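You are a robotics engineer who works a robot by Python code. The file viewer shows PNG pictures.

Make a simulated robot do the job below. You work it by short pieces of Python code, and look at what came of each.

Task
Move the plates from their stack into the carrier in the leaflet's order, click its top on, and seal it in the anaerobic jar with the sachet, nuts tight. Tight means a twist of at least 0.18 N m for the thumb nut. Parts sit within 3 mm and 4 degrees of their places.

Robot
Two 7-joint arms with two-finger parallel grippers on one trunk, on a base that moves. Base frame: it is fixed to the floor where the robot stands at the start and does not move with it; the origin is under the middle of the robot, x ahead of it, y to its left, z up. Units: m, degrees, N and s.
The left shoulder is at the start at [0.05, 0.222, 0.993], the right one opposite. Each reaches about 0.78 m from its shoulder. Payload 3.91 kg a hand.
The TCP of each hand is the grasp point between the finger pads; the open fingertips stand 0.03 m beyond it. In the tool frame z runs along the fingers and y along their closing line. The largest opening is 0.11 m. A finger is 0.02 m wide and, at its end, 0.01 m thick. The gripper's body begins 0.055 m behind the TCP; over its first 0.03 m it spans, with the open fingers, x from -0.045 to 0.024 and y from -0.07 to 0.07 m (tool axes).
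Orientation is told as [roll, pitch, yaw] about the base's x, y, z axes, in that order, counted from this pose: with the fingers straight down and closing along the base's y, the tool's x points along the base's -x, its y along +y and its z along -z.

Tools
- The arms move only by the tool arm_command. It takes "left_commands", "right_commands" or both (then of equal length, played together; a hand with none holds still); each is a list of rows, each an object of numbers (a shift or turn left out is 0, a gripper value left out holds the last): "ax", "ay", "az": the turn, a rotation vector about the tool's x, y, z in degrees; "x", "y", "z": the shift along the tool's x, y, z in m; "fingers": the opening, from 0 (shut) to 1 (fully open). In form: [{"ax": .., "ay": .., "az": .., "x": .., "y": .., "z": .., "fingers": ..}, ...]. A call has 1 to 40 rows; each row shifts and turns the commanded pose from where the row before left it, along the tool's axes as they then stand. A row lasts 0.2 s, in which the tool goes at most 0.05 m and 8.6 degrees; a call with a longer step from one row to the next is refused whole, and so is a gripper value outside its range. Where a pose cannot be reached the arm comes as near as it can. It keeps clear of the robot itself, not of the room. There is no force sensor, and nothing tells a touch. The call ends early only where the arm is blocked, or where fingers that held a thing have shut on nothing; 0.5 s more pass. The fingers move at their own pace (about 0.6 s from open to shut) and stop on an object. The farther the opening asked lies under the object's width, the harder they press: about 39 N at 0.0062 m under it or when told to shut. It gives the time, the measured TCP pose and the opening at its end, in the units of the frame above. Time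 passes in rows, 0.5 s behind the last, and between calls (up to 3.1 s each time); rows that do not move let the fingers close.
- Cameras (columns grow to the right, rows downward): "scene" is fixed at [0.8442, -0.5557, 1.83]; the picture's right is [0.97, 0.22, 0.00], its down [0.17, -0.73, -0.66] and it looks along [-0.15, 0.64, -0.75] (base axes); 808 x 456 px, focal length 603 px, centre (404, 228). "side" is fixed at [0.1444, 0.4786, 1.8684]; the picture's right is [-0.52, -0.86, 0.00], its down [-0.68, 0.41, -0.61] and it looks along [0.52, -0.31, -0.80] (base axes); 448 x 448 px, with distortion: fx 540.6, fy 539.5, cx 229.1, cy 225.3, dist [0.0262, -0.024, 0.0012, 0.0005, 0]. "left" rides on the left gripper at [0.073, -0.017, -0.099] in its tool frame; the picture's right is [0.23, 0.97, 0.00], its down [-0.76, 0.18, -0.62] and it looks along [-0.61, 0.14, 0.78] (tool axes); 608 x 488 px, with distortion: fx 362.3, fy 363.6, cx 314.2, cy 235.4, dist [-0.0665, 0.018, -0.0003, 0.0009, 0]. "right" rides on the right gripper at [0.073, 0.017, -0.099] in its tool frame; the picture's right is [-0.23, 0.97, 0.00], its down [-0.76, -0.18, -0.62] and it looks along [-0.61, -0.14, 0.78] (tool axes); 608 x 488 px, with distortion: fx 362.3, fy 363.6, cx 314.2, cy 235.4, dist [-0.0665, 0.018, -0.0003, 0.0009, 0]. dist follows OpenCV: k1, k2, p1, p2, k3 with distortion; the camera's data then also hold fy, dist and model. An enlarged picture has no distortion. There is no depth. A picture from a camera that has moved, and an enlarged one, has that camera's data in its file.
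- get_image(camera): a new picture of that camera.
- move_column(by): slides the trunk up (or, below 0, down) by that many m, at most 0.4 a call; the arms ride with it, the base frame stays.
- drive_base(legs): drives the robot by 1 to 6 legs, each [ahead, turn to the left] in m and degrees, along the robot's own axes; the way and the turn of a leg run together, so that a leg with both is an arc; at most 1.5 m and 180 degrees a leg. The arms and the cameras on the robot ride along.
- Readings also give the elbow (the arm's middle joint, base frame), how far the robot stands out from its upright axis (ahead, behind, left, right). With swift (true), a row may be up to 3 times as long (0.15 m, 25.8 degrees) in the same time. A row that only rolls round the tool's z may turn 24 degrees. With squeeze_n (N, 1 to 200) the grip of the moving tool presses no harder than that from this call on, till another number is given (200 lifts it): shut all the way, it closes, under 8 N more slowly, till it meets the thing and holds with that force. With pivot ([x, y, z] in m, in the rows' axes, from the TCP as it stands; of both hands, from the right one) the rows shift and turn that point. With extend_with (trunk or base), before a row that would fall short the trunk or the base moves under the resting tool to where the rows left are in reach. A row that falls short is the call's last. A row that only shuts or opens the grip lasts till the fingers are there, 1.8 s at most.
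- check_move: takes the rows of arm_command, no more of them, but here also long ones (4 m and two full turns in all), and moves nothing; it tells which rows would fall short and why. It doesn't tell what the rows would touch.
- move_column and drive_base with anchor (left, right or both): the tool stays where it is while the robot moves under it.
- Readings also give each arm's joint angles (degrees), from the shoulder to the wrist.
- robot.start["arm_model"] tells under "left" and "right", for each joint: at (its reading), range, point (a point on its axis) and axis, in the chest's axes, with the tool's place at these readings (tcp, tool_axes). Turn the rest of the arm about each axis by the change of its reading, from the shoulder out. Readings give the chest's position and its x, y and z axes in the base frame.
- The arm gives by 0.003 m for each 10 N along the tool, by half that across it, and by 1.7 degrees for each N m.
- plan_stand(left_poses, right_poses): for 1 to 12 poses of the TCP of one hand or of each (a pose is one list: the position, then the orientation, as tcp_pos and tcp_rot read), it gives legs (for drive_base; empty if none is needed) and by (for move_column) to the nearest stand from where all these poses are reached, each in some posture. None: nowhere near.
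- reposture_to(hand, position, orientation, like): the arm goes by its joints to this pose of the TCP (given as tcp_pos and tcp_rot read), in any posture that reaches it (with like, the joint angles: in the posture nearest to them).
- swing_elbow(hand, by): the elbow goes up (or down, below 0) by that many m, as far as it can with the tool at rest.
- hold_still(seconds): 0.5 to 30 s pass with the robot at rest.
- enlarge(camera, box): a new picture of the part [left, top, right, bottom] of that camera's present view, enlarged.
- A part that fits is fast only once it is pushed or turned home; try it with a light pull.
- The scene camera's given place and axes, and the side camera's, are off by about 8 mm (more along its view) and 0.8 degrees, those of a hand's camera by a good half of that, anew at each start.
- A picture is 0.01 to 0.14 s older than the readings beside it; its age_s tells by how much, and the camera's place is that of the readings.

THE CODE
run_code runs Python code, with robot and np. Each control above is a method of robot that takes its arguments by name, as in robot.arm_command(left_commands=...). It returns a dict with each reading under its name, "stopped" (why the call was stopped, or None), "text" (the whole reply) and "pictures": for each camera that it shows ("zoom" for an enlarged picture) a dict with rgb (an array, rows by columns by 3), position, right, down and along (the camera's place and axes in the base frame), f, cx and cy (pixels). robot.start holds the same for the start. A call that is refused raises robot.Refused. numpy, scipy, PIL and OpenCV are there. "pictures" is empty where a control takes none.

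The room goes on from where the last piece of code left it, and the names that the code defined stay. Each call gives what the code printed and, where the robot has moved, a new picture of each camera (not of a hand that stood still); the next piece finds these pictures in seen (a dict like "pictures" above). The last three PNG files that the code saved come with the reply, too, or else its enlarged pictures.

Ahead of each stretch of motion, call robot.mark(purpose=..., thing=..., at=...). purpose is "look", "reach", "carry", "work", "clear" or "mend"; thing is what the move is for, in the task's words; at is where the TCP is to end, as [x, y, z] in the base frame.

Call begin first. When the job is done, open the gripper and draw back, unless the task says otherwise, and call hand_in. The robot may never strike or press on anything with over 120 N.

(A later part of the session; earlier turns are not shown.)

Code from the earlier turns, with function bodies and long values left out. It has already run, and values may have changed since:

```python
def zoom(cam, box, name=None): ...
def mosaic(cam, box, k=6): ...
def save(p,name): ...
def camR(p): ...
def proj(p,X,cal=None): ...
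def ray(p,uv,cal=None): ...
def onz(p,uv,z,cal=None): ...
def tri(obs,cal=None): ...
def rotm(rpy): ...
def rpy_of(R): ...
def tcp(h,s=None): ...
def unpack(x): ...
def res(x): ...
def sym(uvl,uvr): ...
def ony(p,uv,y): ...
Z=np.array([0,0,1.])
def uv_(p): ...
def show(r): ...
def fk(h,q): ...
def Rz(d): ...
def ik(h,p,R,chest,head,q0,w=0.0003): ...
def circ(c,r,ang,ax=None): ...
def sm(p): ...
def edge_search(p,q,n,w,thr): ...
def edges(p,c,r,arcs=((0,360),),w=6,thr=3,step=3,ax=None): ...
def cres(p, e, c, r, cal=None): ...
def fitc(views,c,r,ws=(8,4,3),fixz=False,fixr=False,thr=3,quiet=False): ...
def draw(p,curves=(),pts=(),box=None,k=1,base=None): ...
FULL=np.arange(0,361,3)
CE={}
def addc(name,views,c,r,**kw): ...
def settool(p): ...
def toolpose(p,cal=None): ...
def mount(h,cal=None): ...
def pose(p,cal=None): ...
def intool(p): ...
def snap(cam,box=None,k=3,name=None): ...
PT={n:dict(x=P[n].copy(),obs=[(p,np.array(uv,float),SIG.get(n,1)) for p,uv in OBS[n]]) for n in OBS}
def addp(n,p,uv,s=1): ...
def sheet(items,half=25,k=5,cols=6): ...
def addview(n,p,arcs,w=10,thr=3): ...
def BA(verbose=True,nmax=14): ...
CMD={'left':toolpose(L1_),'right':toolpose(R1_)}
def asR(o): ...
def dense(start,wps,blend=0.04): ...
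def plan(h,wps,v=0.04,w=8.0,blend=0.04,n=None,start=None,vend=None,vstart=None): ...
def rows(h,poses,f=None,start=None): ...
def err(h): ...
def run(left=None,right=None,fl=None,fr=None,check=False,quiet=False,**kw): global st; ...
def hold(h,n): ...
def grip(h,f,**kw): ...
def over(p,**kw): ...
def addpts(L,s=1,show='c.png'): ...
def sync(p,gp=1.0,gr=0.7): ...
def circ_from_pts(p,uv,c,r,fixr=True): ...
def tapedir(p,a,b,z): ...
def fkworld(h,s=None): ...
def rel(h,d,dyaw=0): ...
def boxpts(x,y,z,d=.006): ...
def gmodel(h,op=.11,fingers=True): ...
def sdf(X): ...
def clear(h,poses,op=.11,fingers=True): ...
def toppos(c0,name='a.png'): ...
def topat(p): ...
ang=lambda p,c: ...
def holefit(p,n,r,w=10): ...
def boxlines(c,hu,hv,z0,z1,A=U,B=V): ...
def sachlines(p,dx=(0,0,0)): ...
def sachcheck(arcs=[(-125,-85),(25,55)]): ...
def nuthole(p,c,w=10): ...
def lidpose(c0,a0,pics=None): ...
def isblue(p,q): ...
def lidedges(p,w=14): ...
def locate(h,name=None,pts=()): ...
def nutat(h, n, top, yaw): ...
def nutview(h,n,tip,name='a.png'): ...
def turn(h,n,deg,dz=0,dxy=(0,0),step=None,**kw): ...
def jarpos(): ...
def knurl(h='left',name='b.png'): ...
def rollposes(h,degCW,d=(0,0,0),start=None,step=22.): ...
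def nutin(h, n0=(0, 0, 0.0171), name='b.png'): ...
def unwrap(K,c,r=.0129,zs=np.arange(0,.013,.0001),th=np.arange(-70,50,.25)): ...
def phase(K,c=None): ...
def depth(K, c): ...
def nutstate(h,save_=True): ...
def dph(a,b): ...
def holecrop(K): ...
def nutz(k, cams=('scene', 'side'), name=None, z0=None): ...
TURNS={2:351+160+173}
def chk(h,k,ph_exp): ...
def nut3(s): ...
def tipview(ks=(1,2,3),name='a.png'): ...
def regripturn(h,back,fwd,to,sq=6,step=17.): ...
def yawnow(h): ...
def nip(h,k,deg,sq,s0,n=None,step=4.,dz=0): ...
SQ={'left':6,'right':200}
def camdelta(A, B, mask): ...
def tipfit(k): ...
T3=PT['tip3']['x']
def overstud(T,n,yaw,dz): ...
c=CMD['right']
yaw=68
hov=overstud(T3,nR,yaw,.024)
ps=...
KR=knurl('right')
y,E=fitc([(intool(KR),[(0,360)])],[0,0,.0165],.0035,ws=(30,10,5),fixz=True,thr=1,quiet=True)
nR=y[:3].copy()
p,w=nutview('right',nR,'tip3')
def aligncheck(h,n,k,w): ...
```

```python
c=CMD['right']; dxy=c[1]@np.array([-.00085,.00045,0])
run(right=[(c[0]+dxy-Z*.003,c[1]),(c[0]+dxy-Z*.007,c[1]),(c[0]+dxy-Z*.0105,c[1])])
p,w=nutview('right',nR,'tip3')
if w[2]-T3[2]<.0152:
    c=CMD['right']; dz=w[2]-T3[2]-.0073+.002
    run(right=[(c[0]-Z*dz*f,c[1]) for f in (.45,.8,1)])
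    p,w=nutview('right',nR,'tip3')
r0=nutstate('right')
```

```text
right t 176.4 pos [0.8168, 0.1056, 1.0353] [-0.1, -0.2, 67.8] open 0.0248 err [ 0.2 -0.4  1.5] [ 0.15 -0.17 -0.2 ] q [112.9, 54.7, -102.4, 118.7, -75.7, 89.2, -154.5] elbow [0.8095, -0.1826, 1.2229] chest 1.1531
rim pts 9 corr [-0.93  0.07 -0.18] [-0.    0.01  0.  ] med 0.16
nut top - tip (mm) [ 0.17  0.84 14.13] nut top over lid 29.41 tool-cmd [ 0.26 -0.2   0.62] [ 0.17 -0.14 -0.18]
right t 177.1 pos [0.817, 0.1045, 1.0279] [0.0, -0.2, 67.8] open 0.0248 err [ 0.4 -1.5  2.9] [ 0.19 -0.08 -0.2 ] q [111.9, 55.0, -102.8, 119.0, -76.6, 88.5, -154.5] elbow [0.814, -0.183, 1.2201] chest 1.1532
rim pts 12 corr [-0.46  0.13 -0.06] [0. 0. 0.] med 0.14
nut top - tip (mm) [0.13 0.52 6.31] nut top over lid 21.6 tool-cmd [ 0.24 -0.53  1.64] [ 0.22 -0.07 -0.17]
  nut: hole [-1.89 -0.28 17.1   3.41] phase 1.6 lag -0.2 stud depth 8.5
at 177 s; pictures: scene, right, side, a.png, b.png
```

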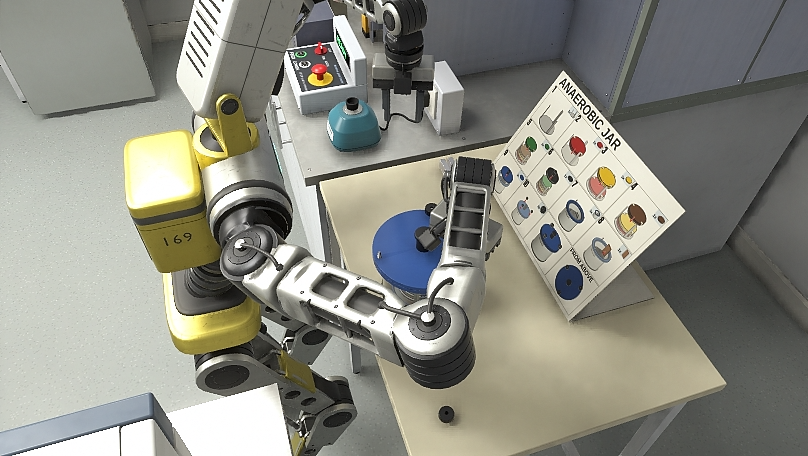

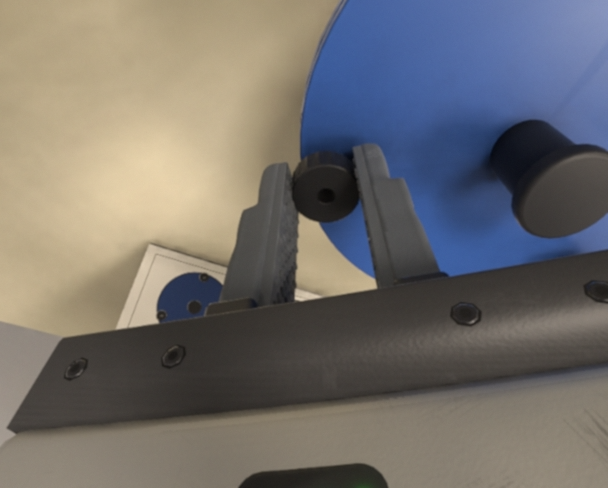

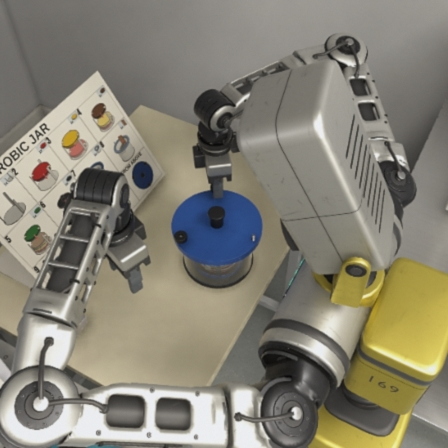

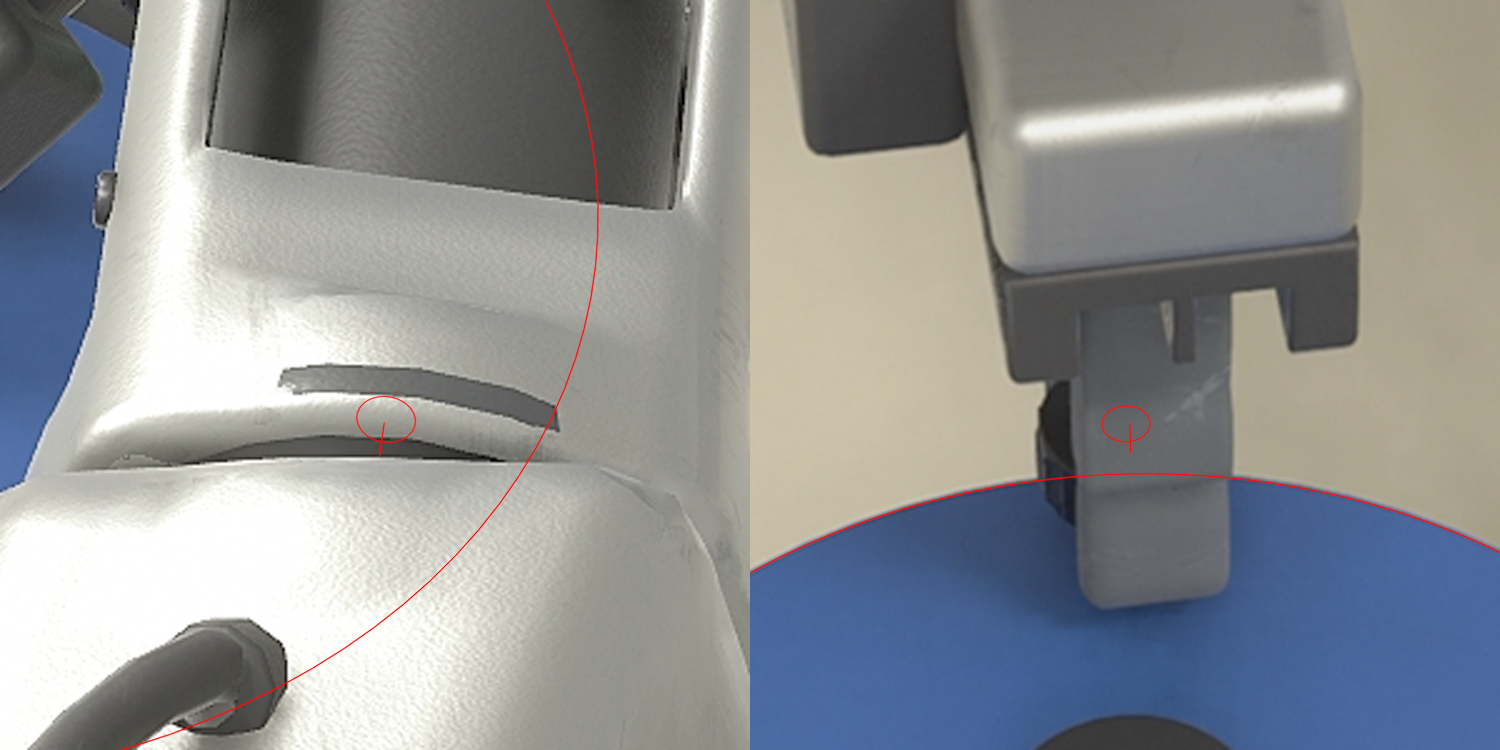

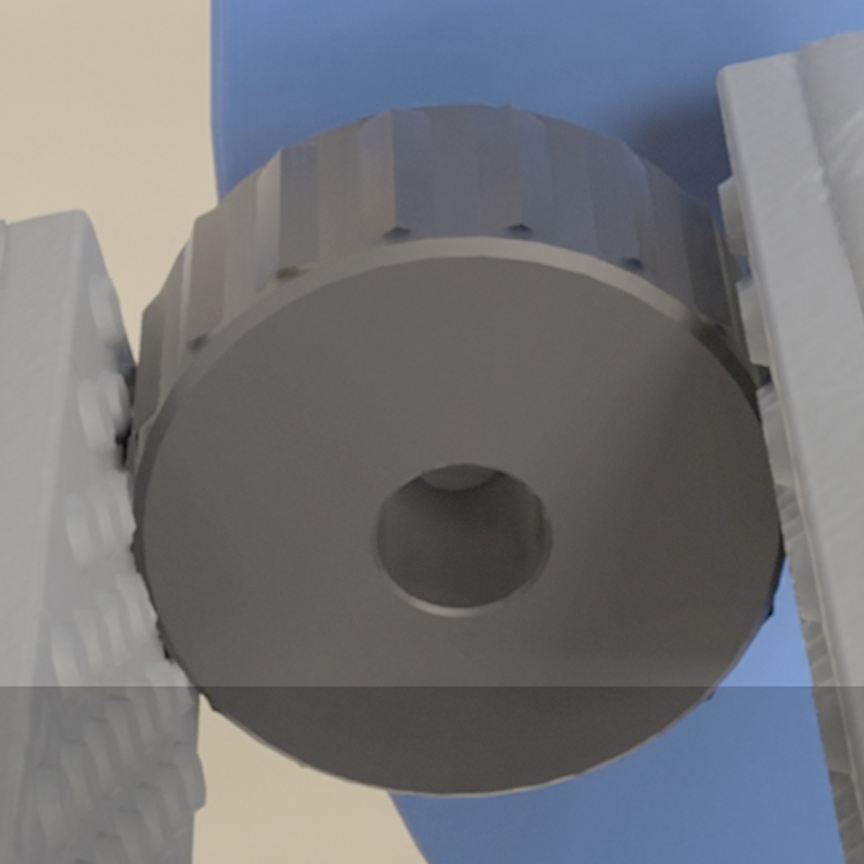

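```python
def axposes(h,n,degCW,d=(0,0,0),start=None,step=20.):
    p,R=start or CMD[h]; N=int(np.ceil(abs(degCW)/step))+1
    wts=np.ones(N); wts[0]=wts[-1]=.5; f=np.cumsum(wts)/wts.sum(); out=[]
    for a in f:
        R2=Rz(-degCW*a)@R; out.append((p+R@n+np.array(d)*a-R2@n,R2))
    return out
ps=axposes('right',nR,325,d=(0,0,-.001))
clear('right',ps,.025); r=run(right=ps,check=True)
if 'every row' in r['text']:
    robot.mark(purpose='work',thing='thumb nut',at=(T3+Z*.0195).tolist())
    run(right=ps,squeeze_n=20); TURNS[3]=325
    r1=chk('right',3,r0['ph'])
```

```text
{'leaflet': 198, 'flange': 13, 'stud': 8, 'table': 136}
18 rows: every row is in reach
right t 181.1 pos [0.8179, 0.1053, 1.0252] [-0.1, -0.3, 103.2] open 0.0249 err [ 0.4 -0.5  1.2] [ 0.31 -0.03  0.2 ] q [130.7, 49.8, -125.6, 118.9, -69.0, 76.1, 166.2] elbow [0.7945, -0.1751, 1.2776] chest 1.1529
  nut: hole [-2.16 -0.23 17.1   3.5 ] phase 1.2 lag 0.2 stud depth 7.85
lid moved mm [ 0.28 -0.16] 46 82
  nut top over lid {'scene': (14.9, 0.01), 'side': (21.7, 1.94)}
  slip -0.4 ok True turned 325
at 181 s; pictures: scene, right, side, b.png, a.png
```

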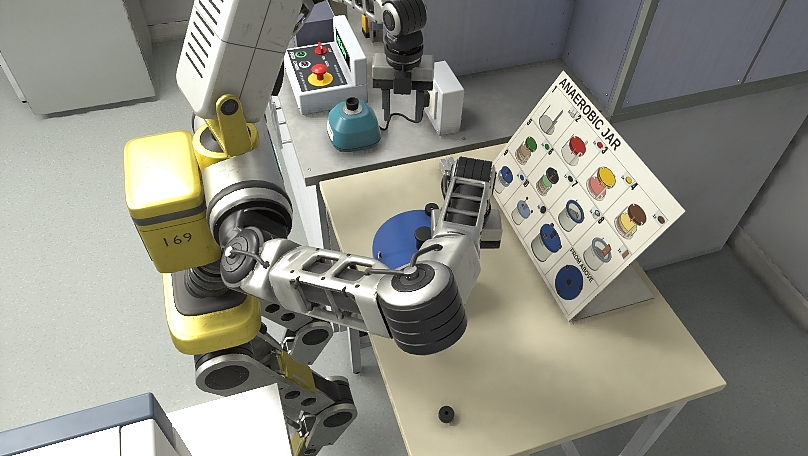

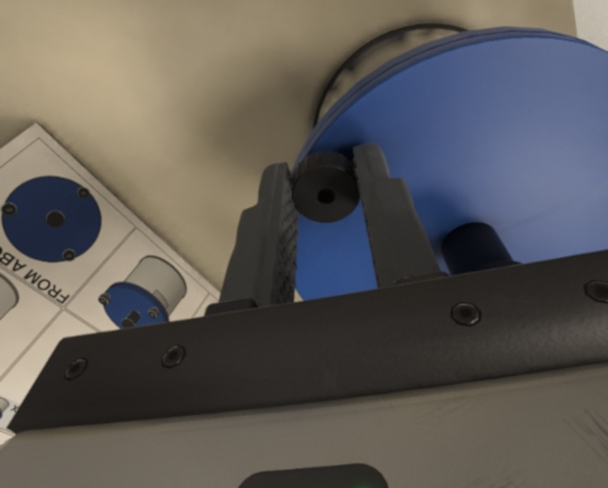

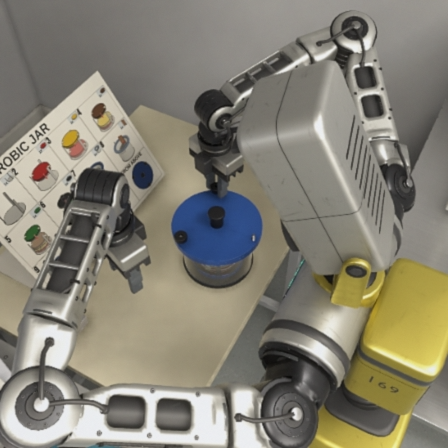

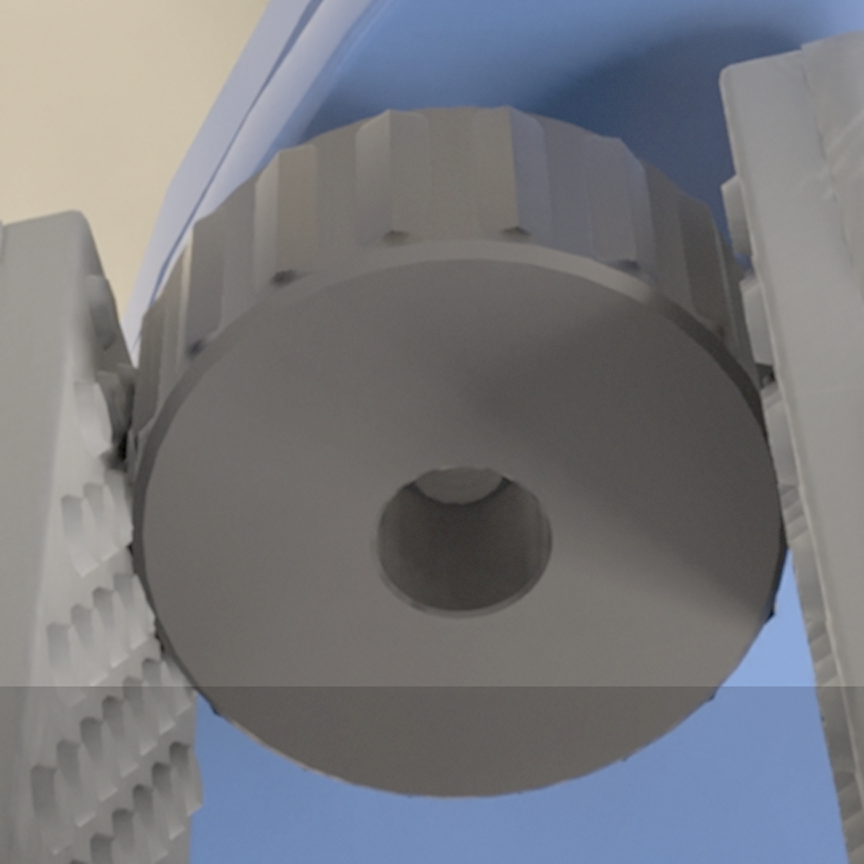

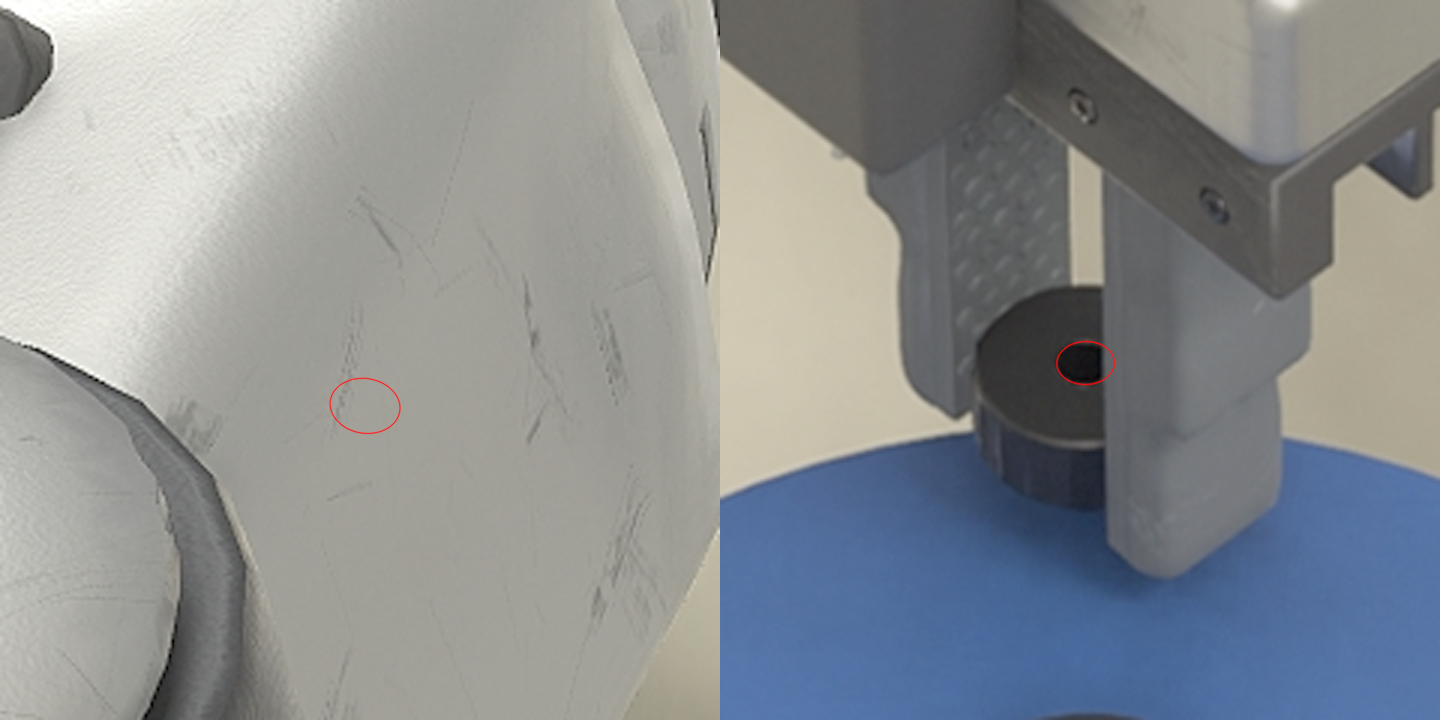

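```python
ok=regripturn('right',325,325,(.8174,.1065,1.0255),sq=12,step=21); TURNS[3]+=325
r2=chk('right',3,r1['ph']+325)
```

```text
right t 190.2 pos [0.8168, 0.1051, 1.0251] [0.0, -0.2, 103.0] open 0.0255 err [-0.6 -1.4  0.5] [ 0.19  0.04 -0.  ] q [130.4, 49.7, -125.7, 119.0, -69.1, 75.9, 166.5] elbow [0.7957, -0.175, 1.2777] chest 1.1532
  nut: hole [-2.08 -0.41 17.1   3.61] phase 4.2 lag -0.0 stud depth 7.0
lid moved mm [ 0.3  -0.22] 46 81
  nut top over lid {'scene': (15.25, 0.03), 'side': (20.9, 1.89)}
  slip -2.0 ok True turned 650
at 190 s; pictures: scene, side, b.png, a.png
```

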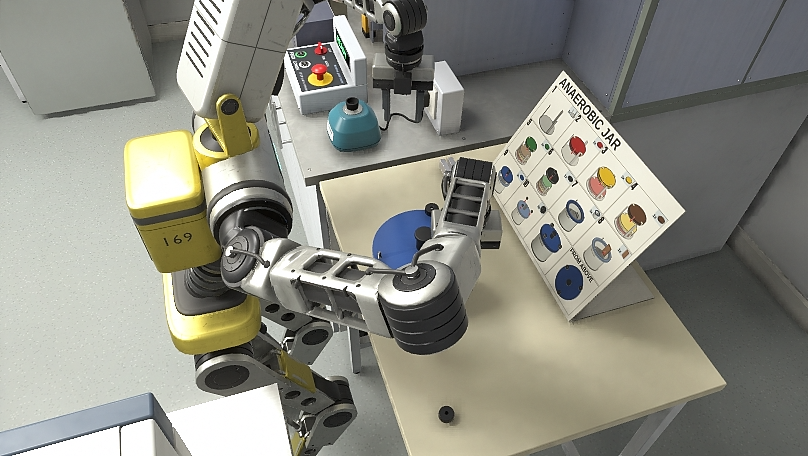

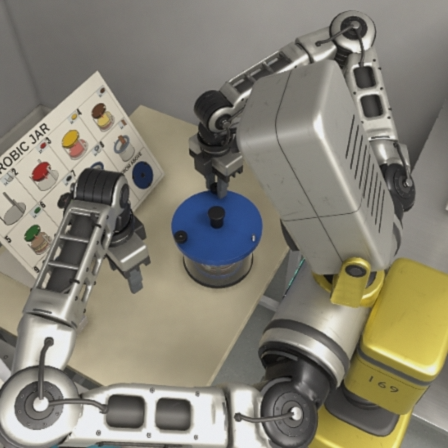

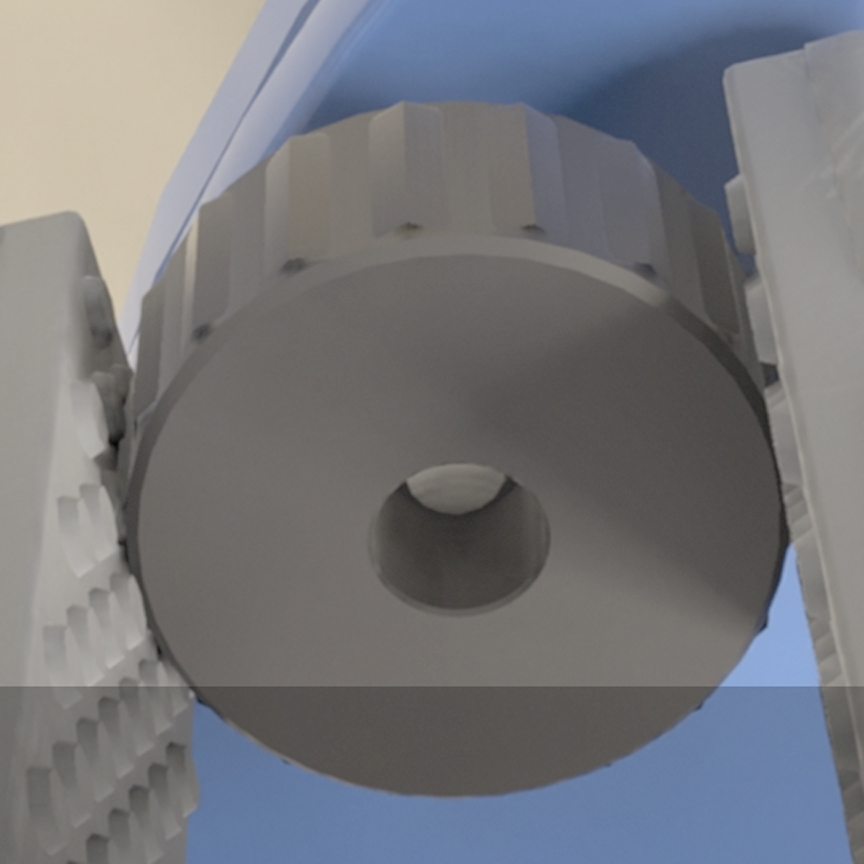

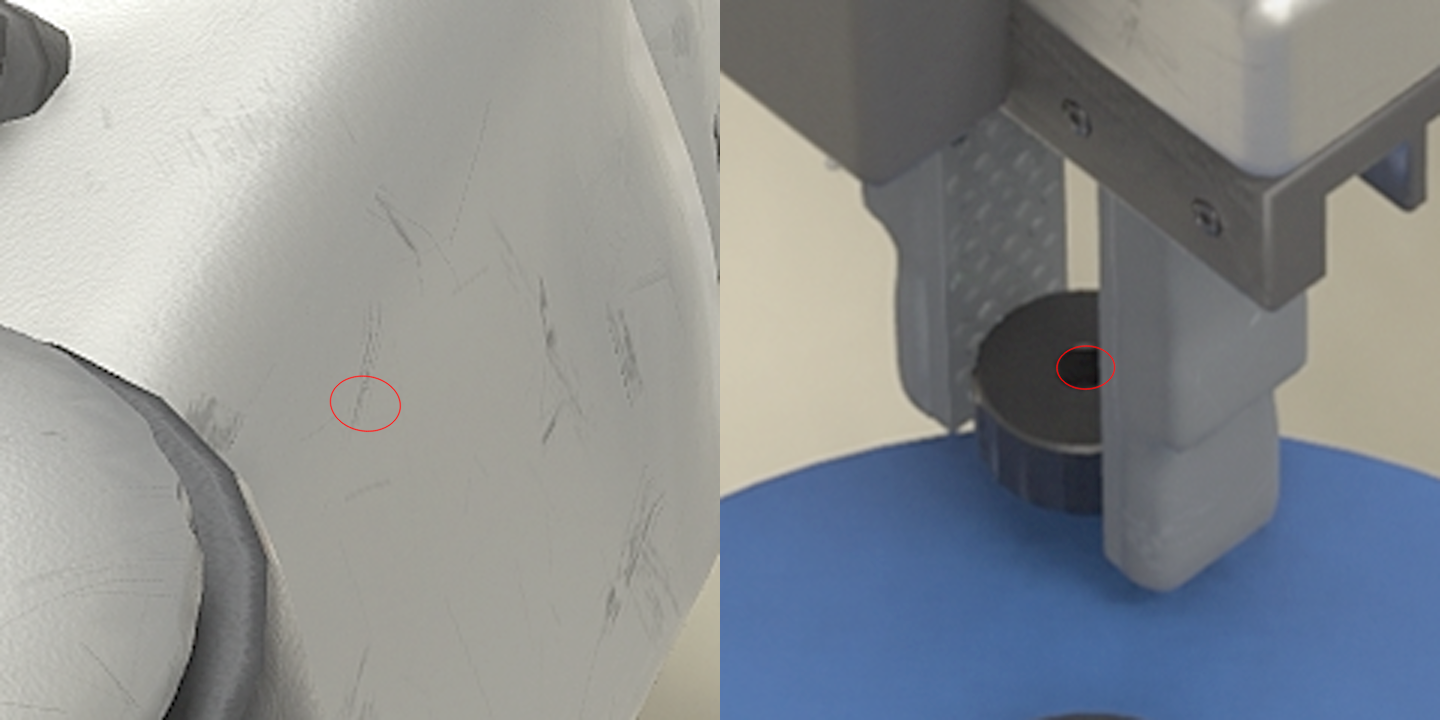

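```python
ok=regripturn('right',325,325,(.8174,.1065,1.0252),sq=12,step=21); TURNS[3]+=325
r3=chk('right',3,r2['ph']+325)
if ok and r2['z']['side'][0]-r3['z']['side'][0]>.65:
    ok=regripturn('right',325,325,(.8174,.1065,1.0248),sq=12,step=21); TURNS[3]+=325
    r4=chk('right',3,r3['ph']+325)
```

```text
right t 199.0 pos [0.8171, 0.1067, 1.0234] [-0.1, -0.4, 102.8] open 0.0255 err [-0.3  0.2 -0.9] [ 0.41 -0.01 -0.2 ] q [130.0, 49.9, -125.4, 119.0, -69.4, 75.8, 166.7] elbow [0.7987, -0.1767, 1.2751] chest 1.1528
  nut: hole [-1.82 -0.47 17.1   3.62] phase 8.0 lag -0.2 stud depth 6.1
lid moved mm [ 0.35 -0.25] 46 81
  nut top over lid {'scene': (26.8, 0.05), 'side': (20.0, 1.8)}
  slip -1.2 ok True turned 975
right t 208.2 pos [0.8174, 0.106, 1.0203] [0.0, -0.2, 103.1] open 0.0255 err [ 0.  -0.5 -3.6] [0.19 0.05 0.1 ] q [129.3, 49.9, -124.9, 119.0, -69.8, 76.1, 166.6] elbow [0.7952, -0.1753, 1.2733] chest 1.1532
  nut: hole [-0.52 -0.24 17.1   2.02] phase 18.0 lag 0.1 stud depth 1.6
lid moved mm [ 0.36 -0.27] 46 80
  nut top over lid {'scene': (26.9, 0.09), 'side': (19.15, 1.75)}
  slip 5.0 ok False turned 1300
at 208 s; pictures: scene, right, side, b.png, a.png
```

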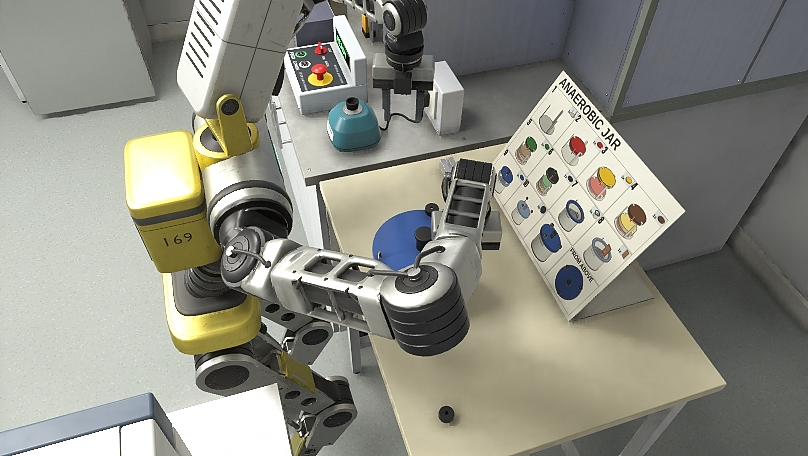

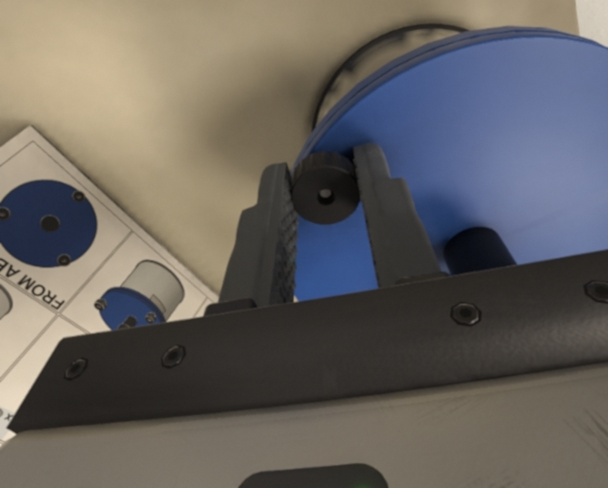

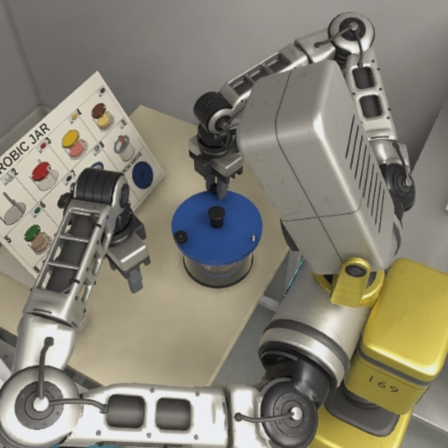

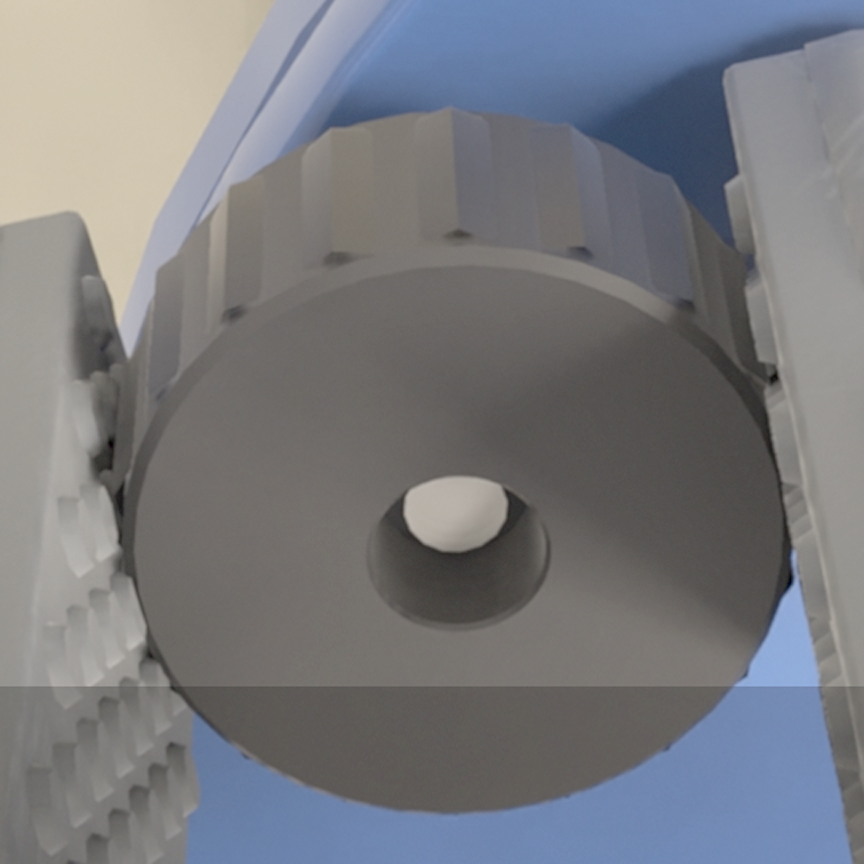

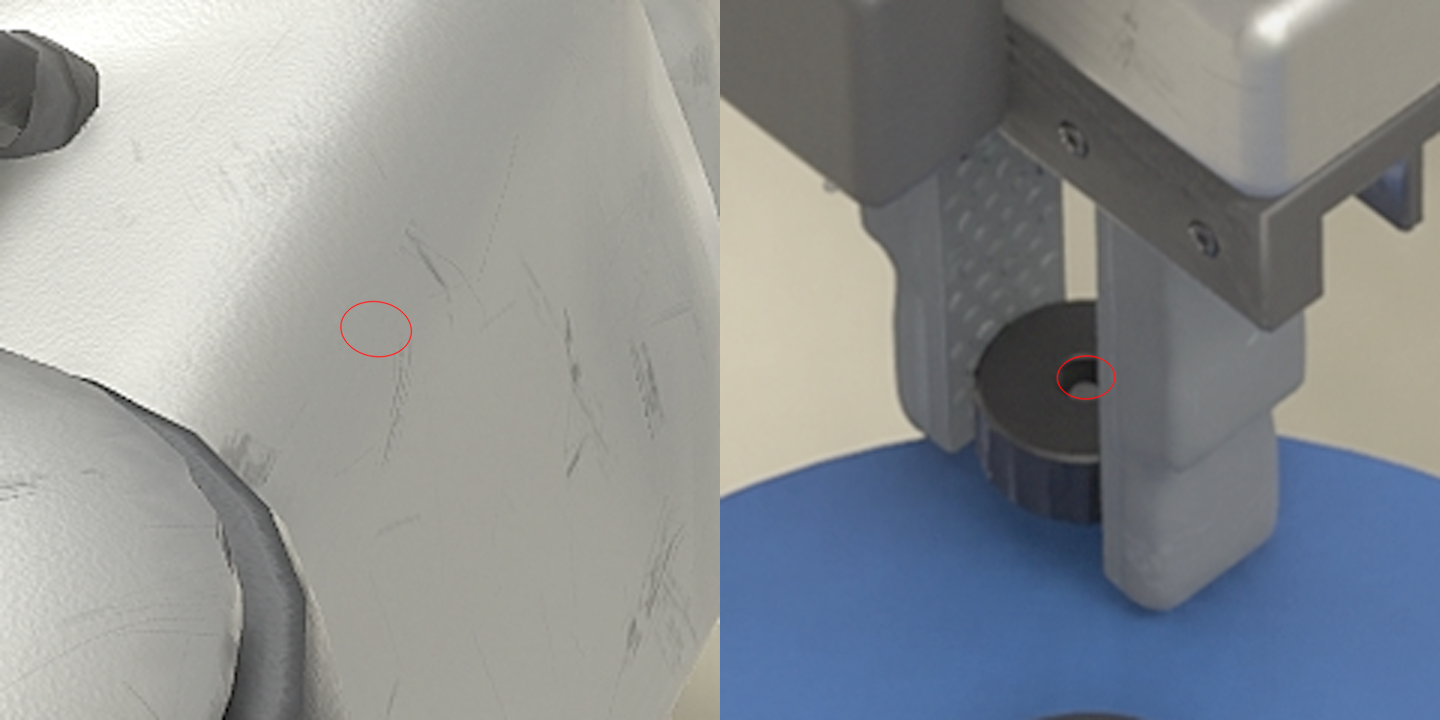

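```python
def nutstate(h,z=.0171):
    K=knurl(h); Kt=intool(K); best=None
    for x0 in (-.003,-.001,.001,.003):
        try: c,E=fitc([(Kt,[(0,360)])],[x0,0,z],.0035,ws=(14,8,5),fixz=True,thr=1,quiet=True)
        except Exception as e: continue
        if best is None or abs(c[3]-.00345)<abs(best[3]-.00345): best=c
    c=best; s=dict(K=K,c=c,ph=phase(K,c)[0],lag=err(h)[1][2],dz=err(h)[0][2],d=depth(K,c))
    print('  nut: hole',np.round(c*1000,2),'phase',s['ph'],'lag',round(s['lag'],2),'stud depth',s['d']); return s
r4=nutstate('right')
c=CMD['right']; ps=[c]+rollposes('right',-300,d=(0,0,.002),start=c)
run(right=ps,fr={0:.345})
r5=chk('right',3,r4['ph']+300)
p=locate('right'); a,R=toolpose(p); print(a,np.round(R.T@(T3-a)*1000,2))
```

```text
nut: hole [-1.39 -0.28 17.1   3.5 ] phase 15.8 lag 0.1 stud depth 2.95
right t 212.1 pos [0.8187, 0.1056, 1.0225] [0.1, 0.1, 43.5] open 0.0386 err [ 1.3 -0.9 -3.4] [0.   0.14 0.5 ] q [111.2, 54.9, -102.8, 118.6, -76.9, 88.3, -130.4] elbow [0.8173, -0.1847, 1.2188] chest 1.153
  nut: hole [-1.05  0.55 17.1   3.45] phase 12.2 lag 0.5 stud depth 4.75
lid moved mm [ 0.37 -0.27] 46 84
  nut top over lid {'scene': (12.6, 4.19), 'side': (22.55, 0.02)}
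  slip -3.6 ok False turned 1300
rim pts 38 corr [-0.62  0.4  -0.08] [ 0.  0. -0.] med 0.16
[0.8185 0.1067 1.0219] [ 0.98  0.36 18.07]
at 212 s; pictures: scene, right, side, b.png, a.png
```

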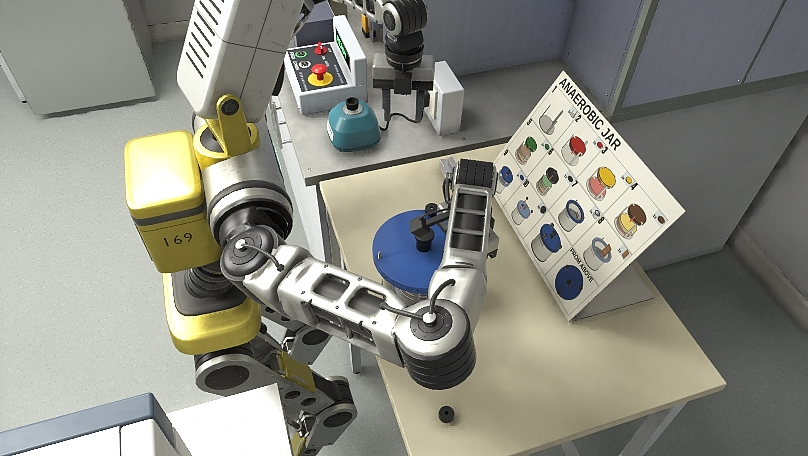

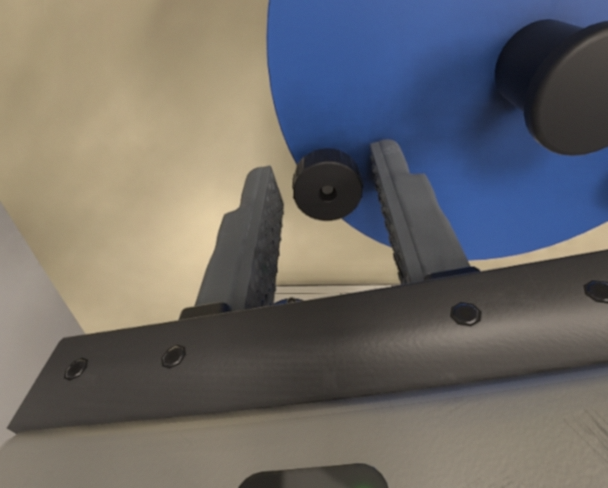

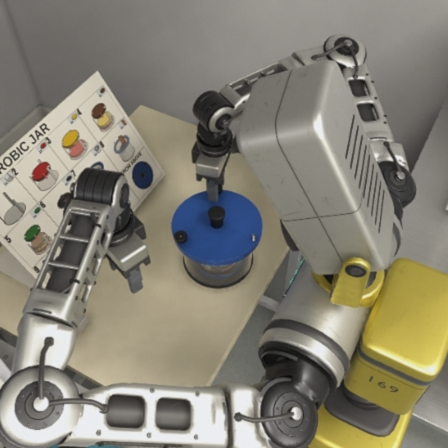

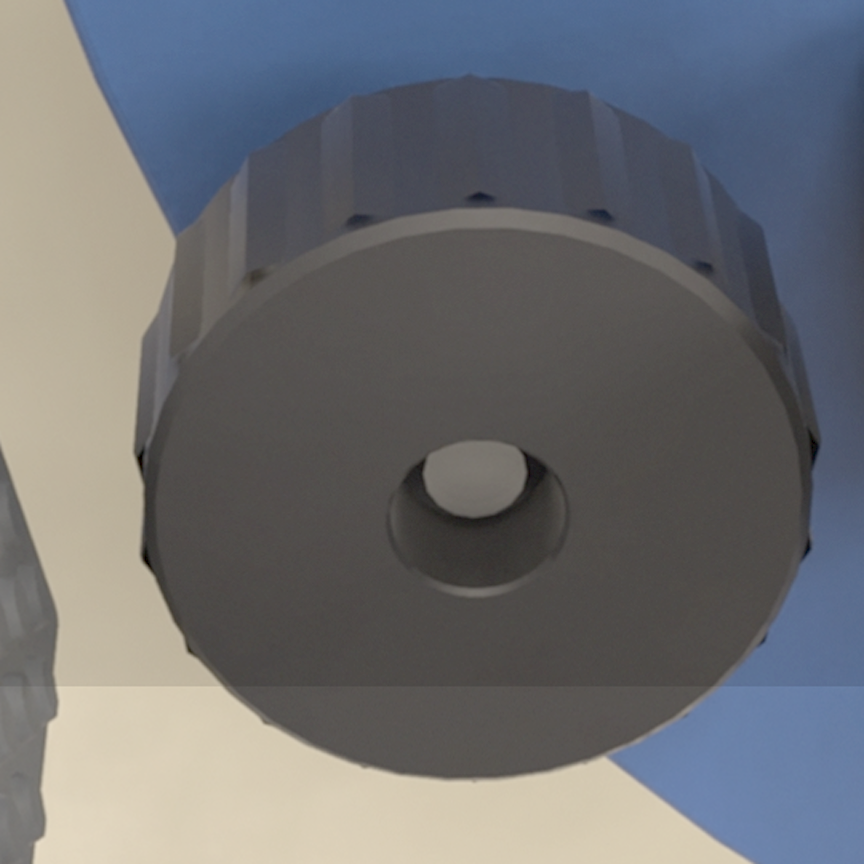

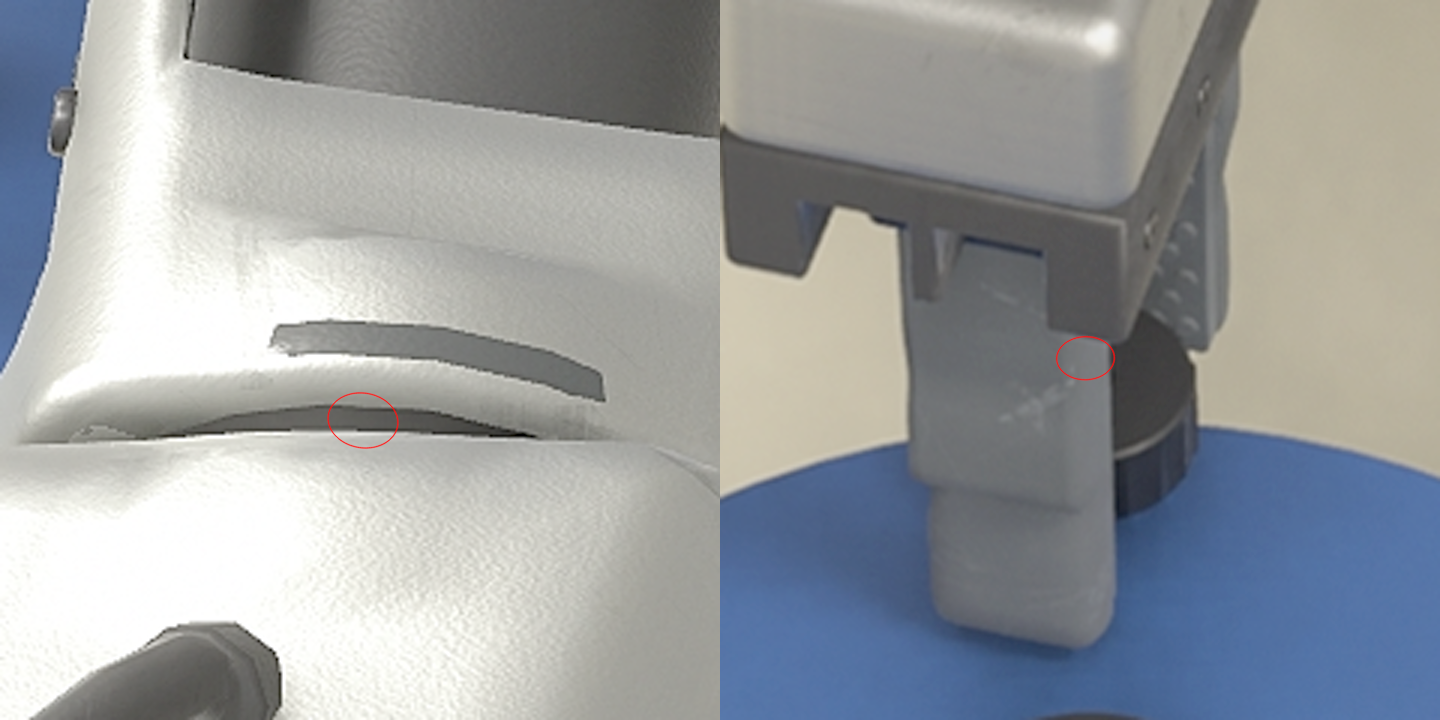

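```python
CMD['right']=(a.copy(),CMD['right'][1])
c=CMD['right']; e=(c[0]+c[1]@np.array([.0007,.0008,-.0008]),c[1])
ps=[e,e]+rollposes('right',150,d=(0,0,-.0004),start=e,step=15)
run(right=ps,fr={1:0},squeeze_n=200); SQ['right']=200; TURNS[3]+=150
r6=chk('right',3,r5['ph'])
```

```text
right t 215.8 pos [0.8178, 0.1058, 1.0221] [0.1, 0.0, -106.5] open 0.0244 err [ 0.3 -1.  -0.2] [-0.03 -0.1   0.5 ] q [119.5, 53.4, -112.7, 119.2, -74.3, 83.1, 18.7] elbow [0.8102, -0.1821, 1.2414] chest 1.1544
  nut: hole [-1.99 -0.4  17.1   3.61] phase 12.6 lag 0.5 stud depth 4.6
lid moved mm [ 0.31 -0.49] 46 85
  nut top over lid {'scene': (27.2, -0.0), 'side': (13.7, -0.0)}
  slip 0.4 ok True turned 1450
at 216 s; pictures: scene, right, side, b.png, a.png
```

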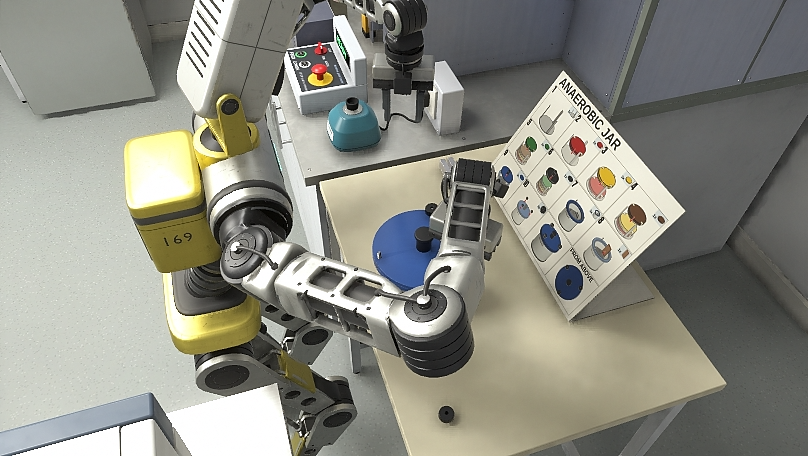

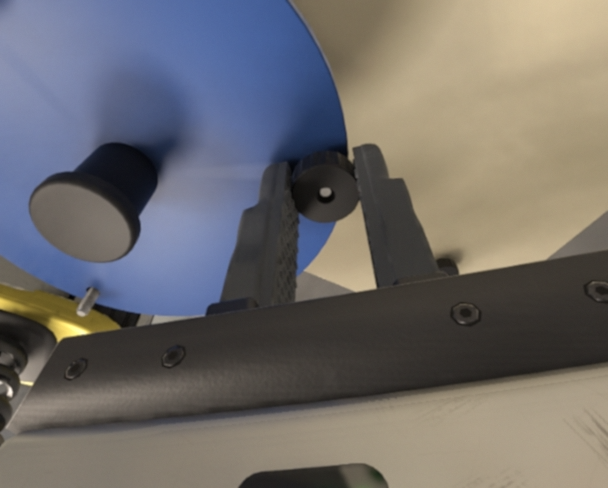

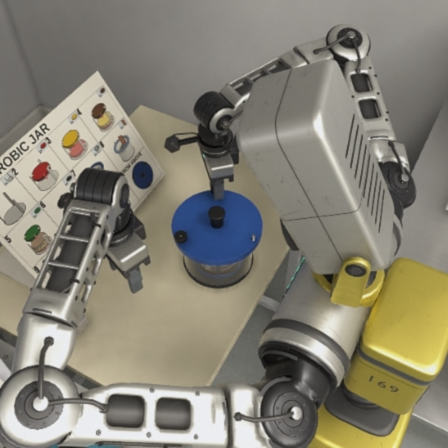

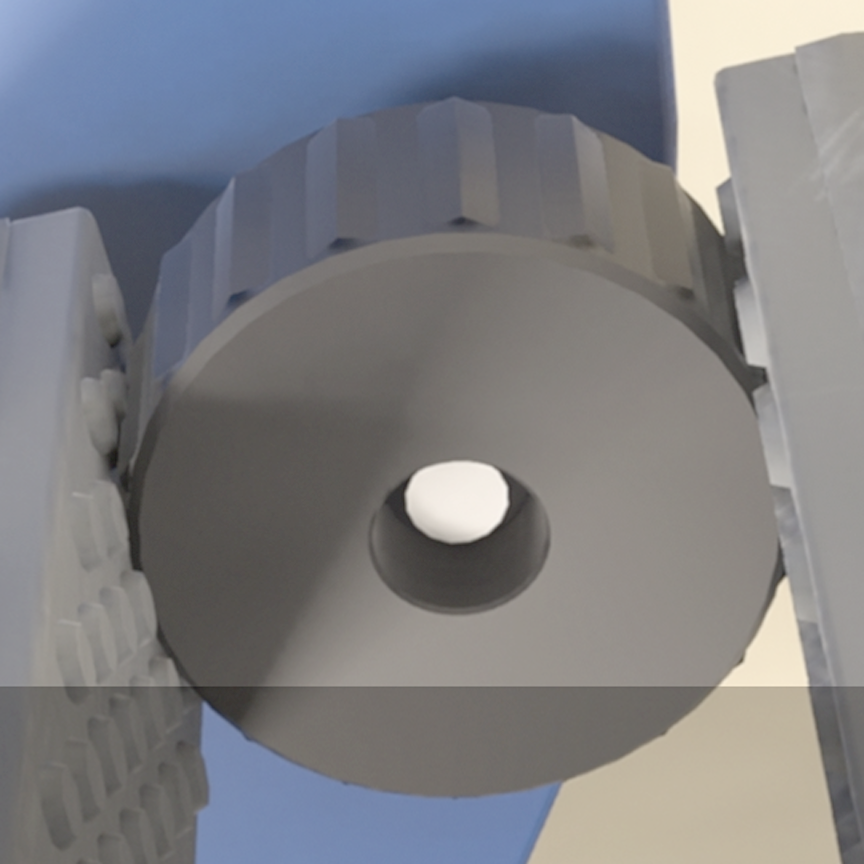

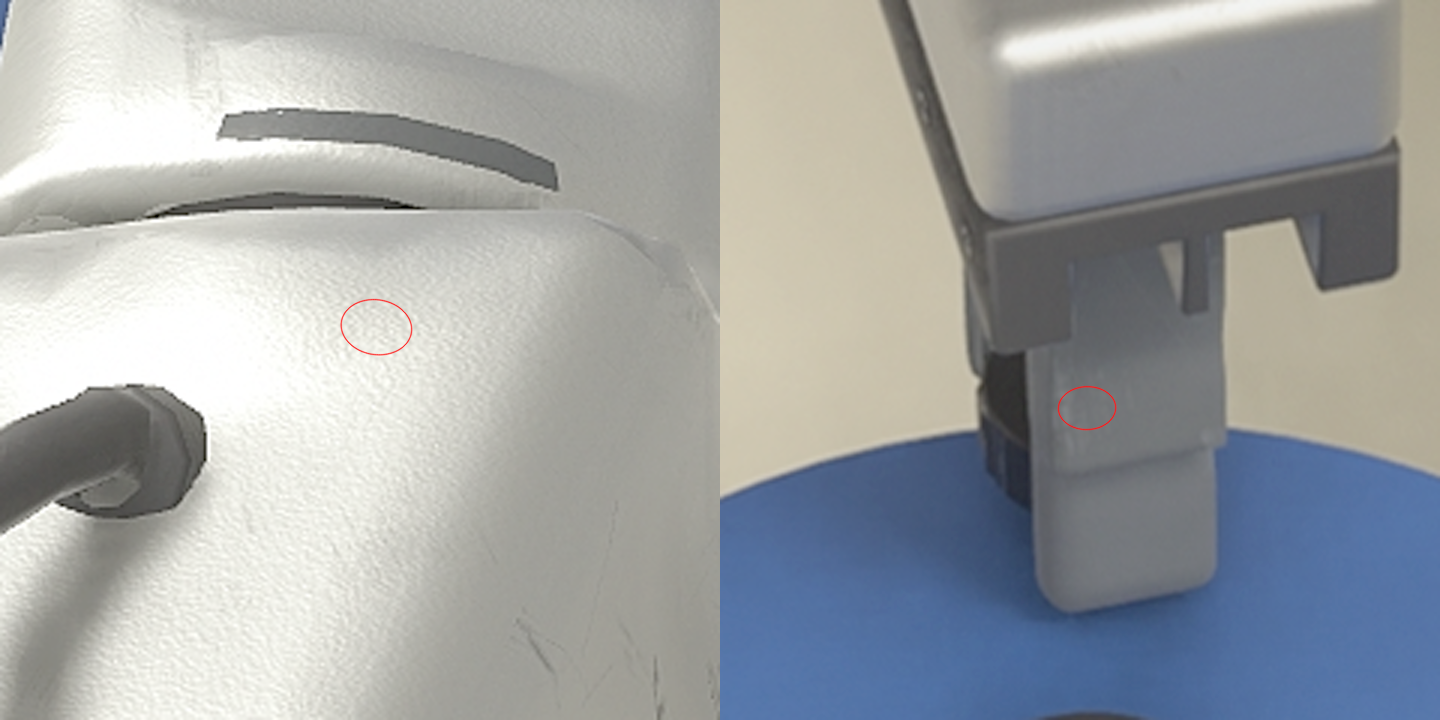

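```python
s=r6; HS=[]
for i,deg in enumerate((30,30,15,15,15,15)):
    s=nip('right',3,deg,200,s,step=6); HS.append(s)
    sl=(-s['slip']+2)%20-2
    if sl>7 or abs(s['jar'])>.3 or s['lag']>2.0: break
r7=s
```

```text
lid moved mm [ 0.3  -0.49] 46 85
right t 217.3 pos [0.8172, 0.1061, 1.0227] [-0.1, -0.1, -136.1] open 0.0247 err [-0.3 -0.7  0.4] [0.   0.14 0.9 ] q [120.2, 53.3, -113.5, 119.2, -73.9, 82.7, 48.1] elbow [0.8069, -0.1835, 1.2447] chest 1.1544
  nut: hole [-2.79 -0.42 17.1   3.62] phase 8.6 lag 0.9 stud depth 4.55
lid moved mm [-0.37 -0.84] 46 84
  nut top over lid {'scene': (18.9, -0.09), 'side': (13.8, 0.03)}
  asked 30  lag 0.50->0.90  slip -4.0  jar turned CW -0.43  J7 29.4
at 217 s; pictures: scene, right, side, b.png, a.png
```

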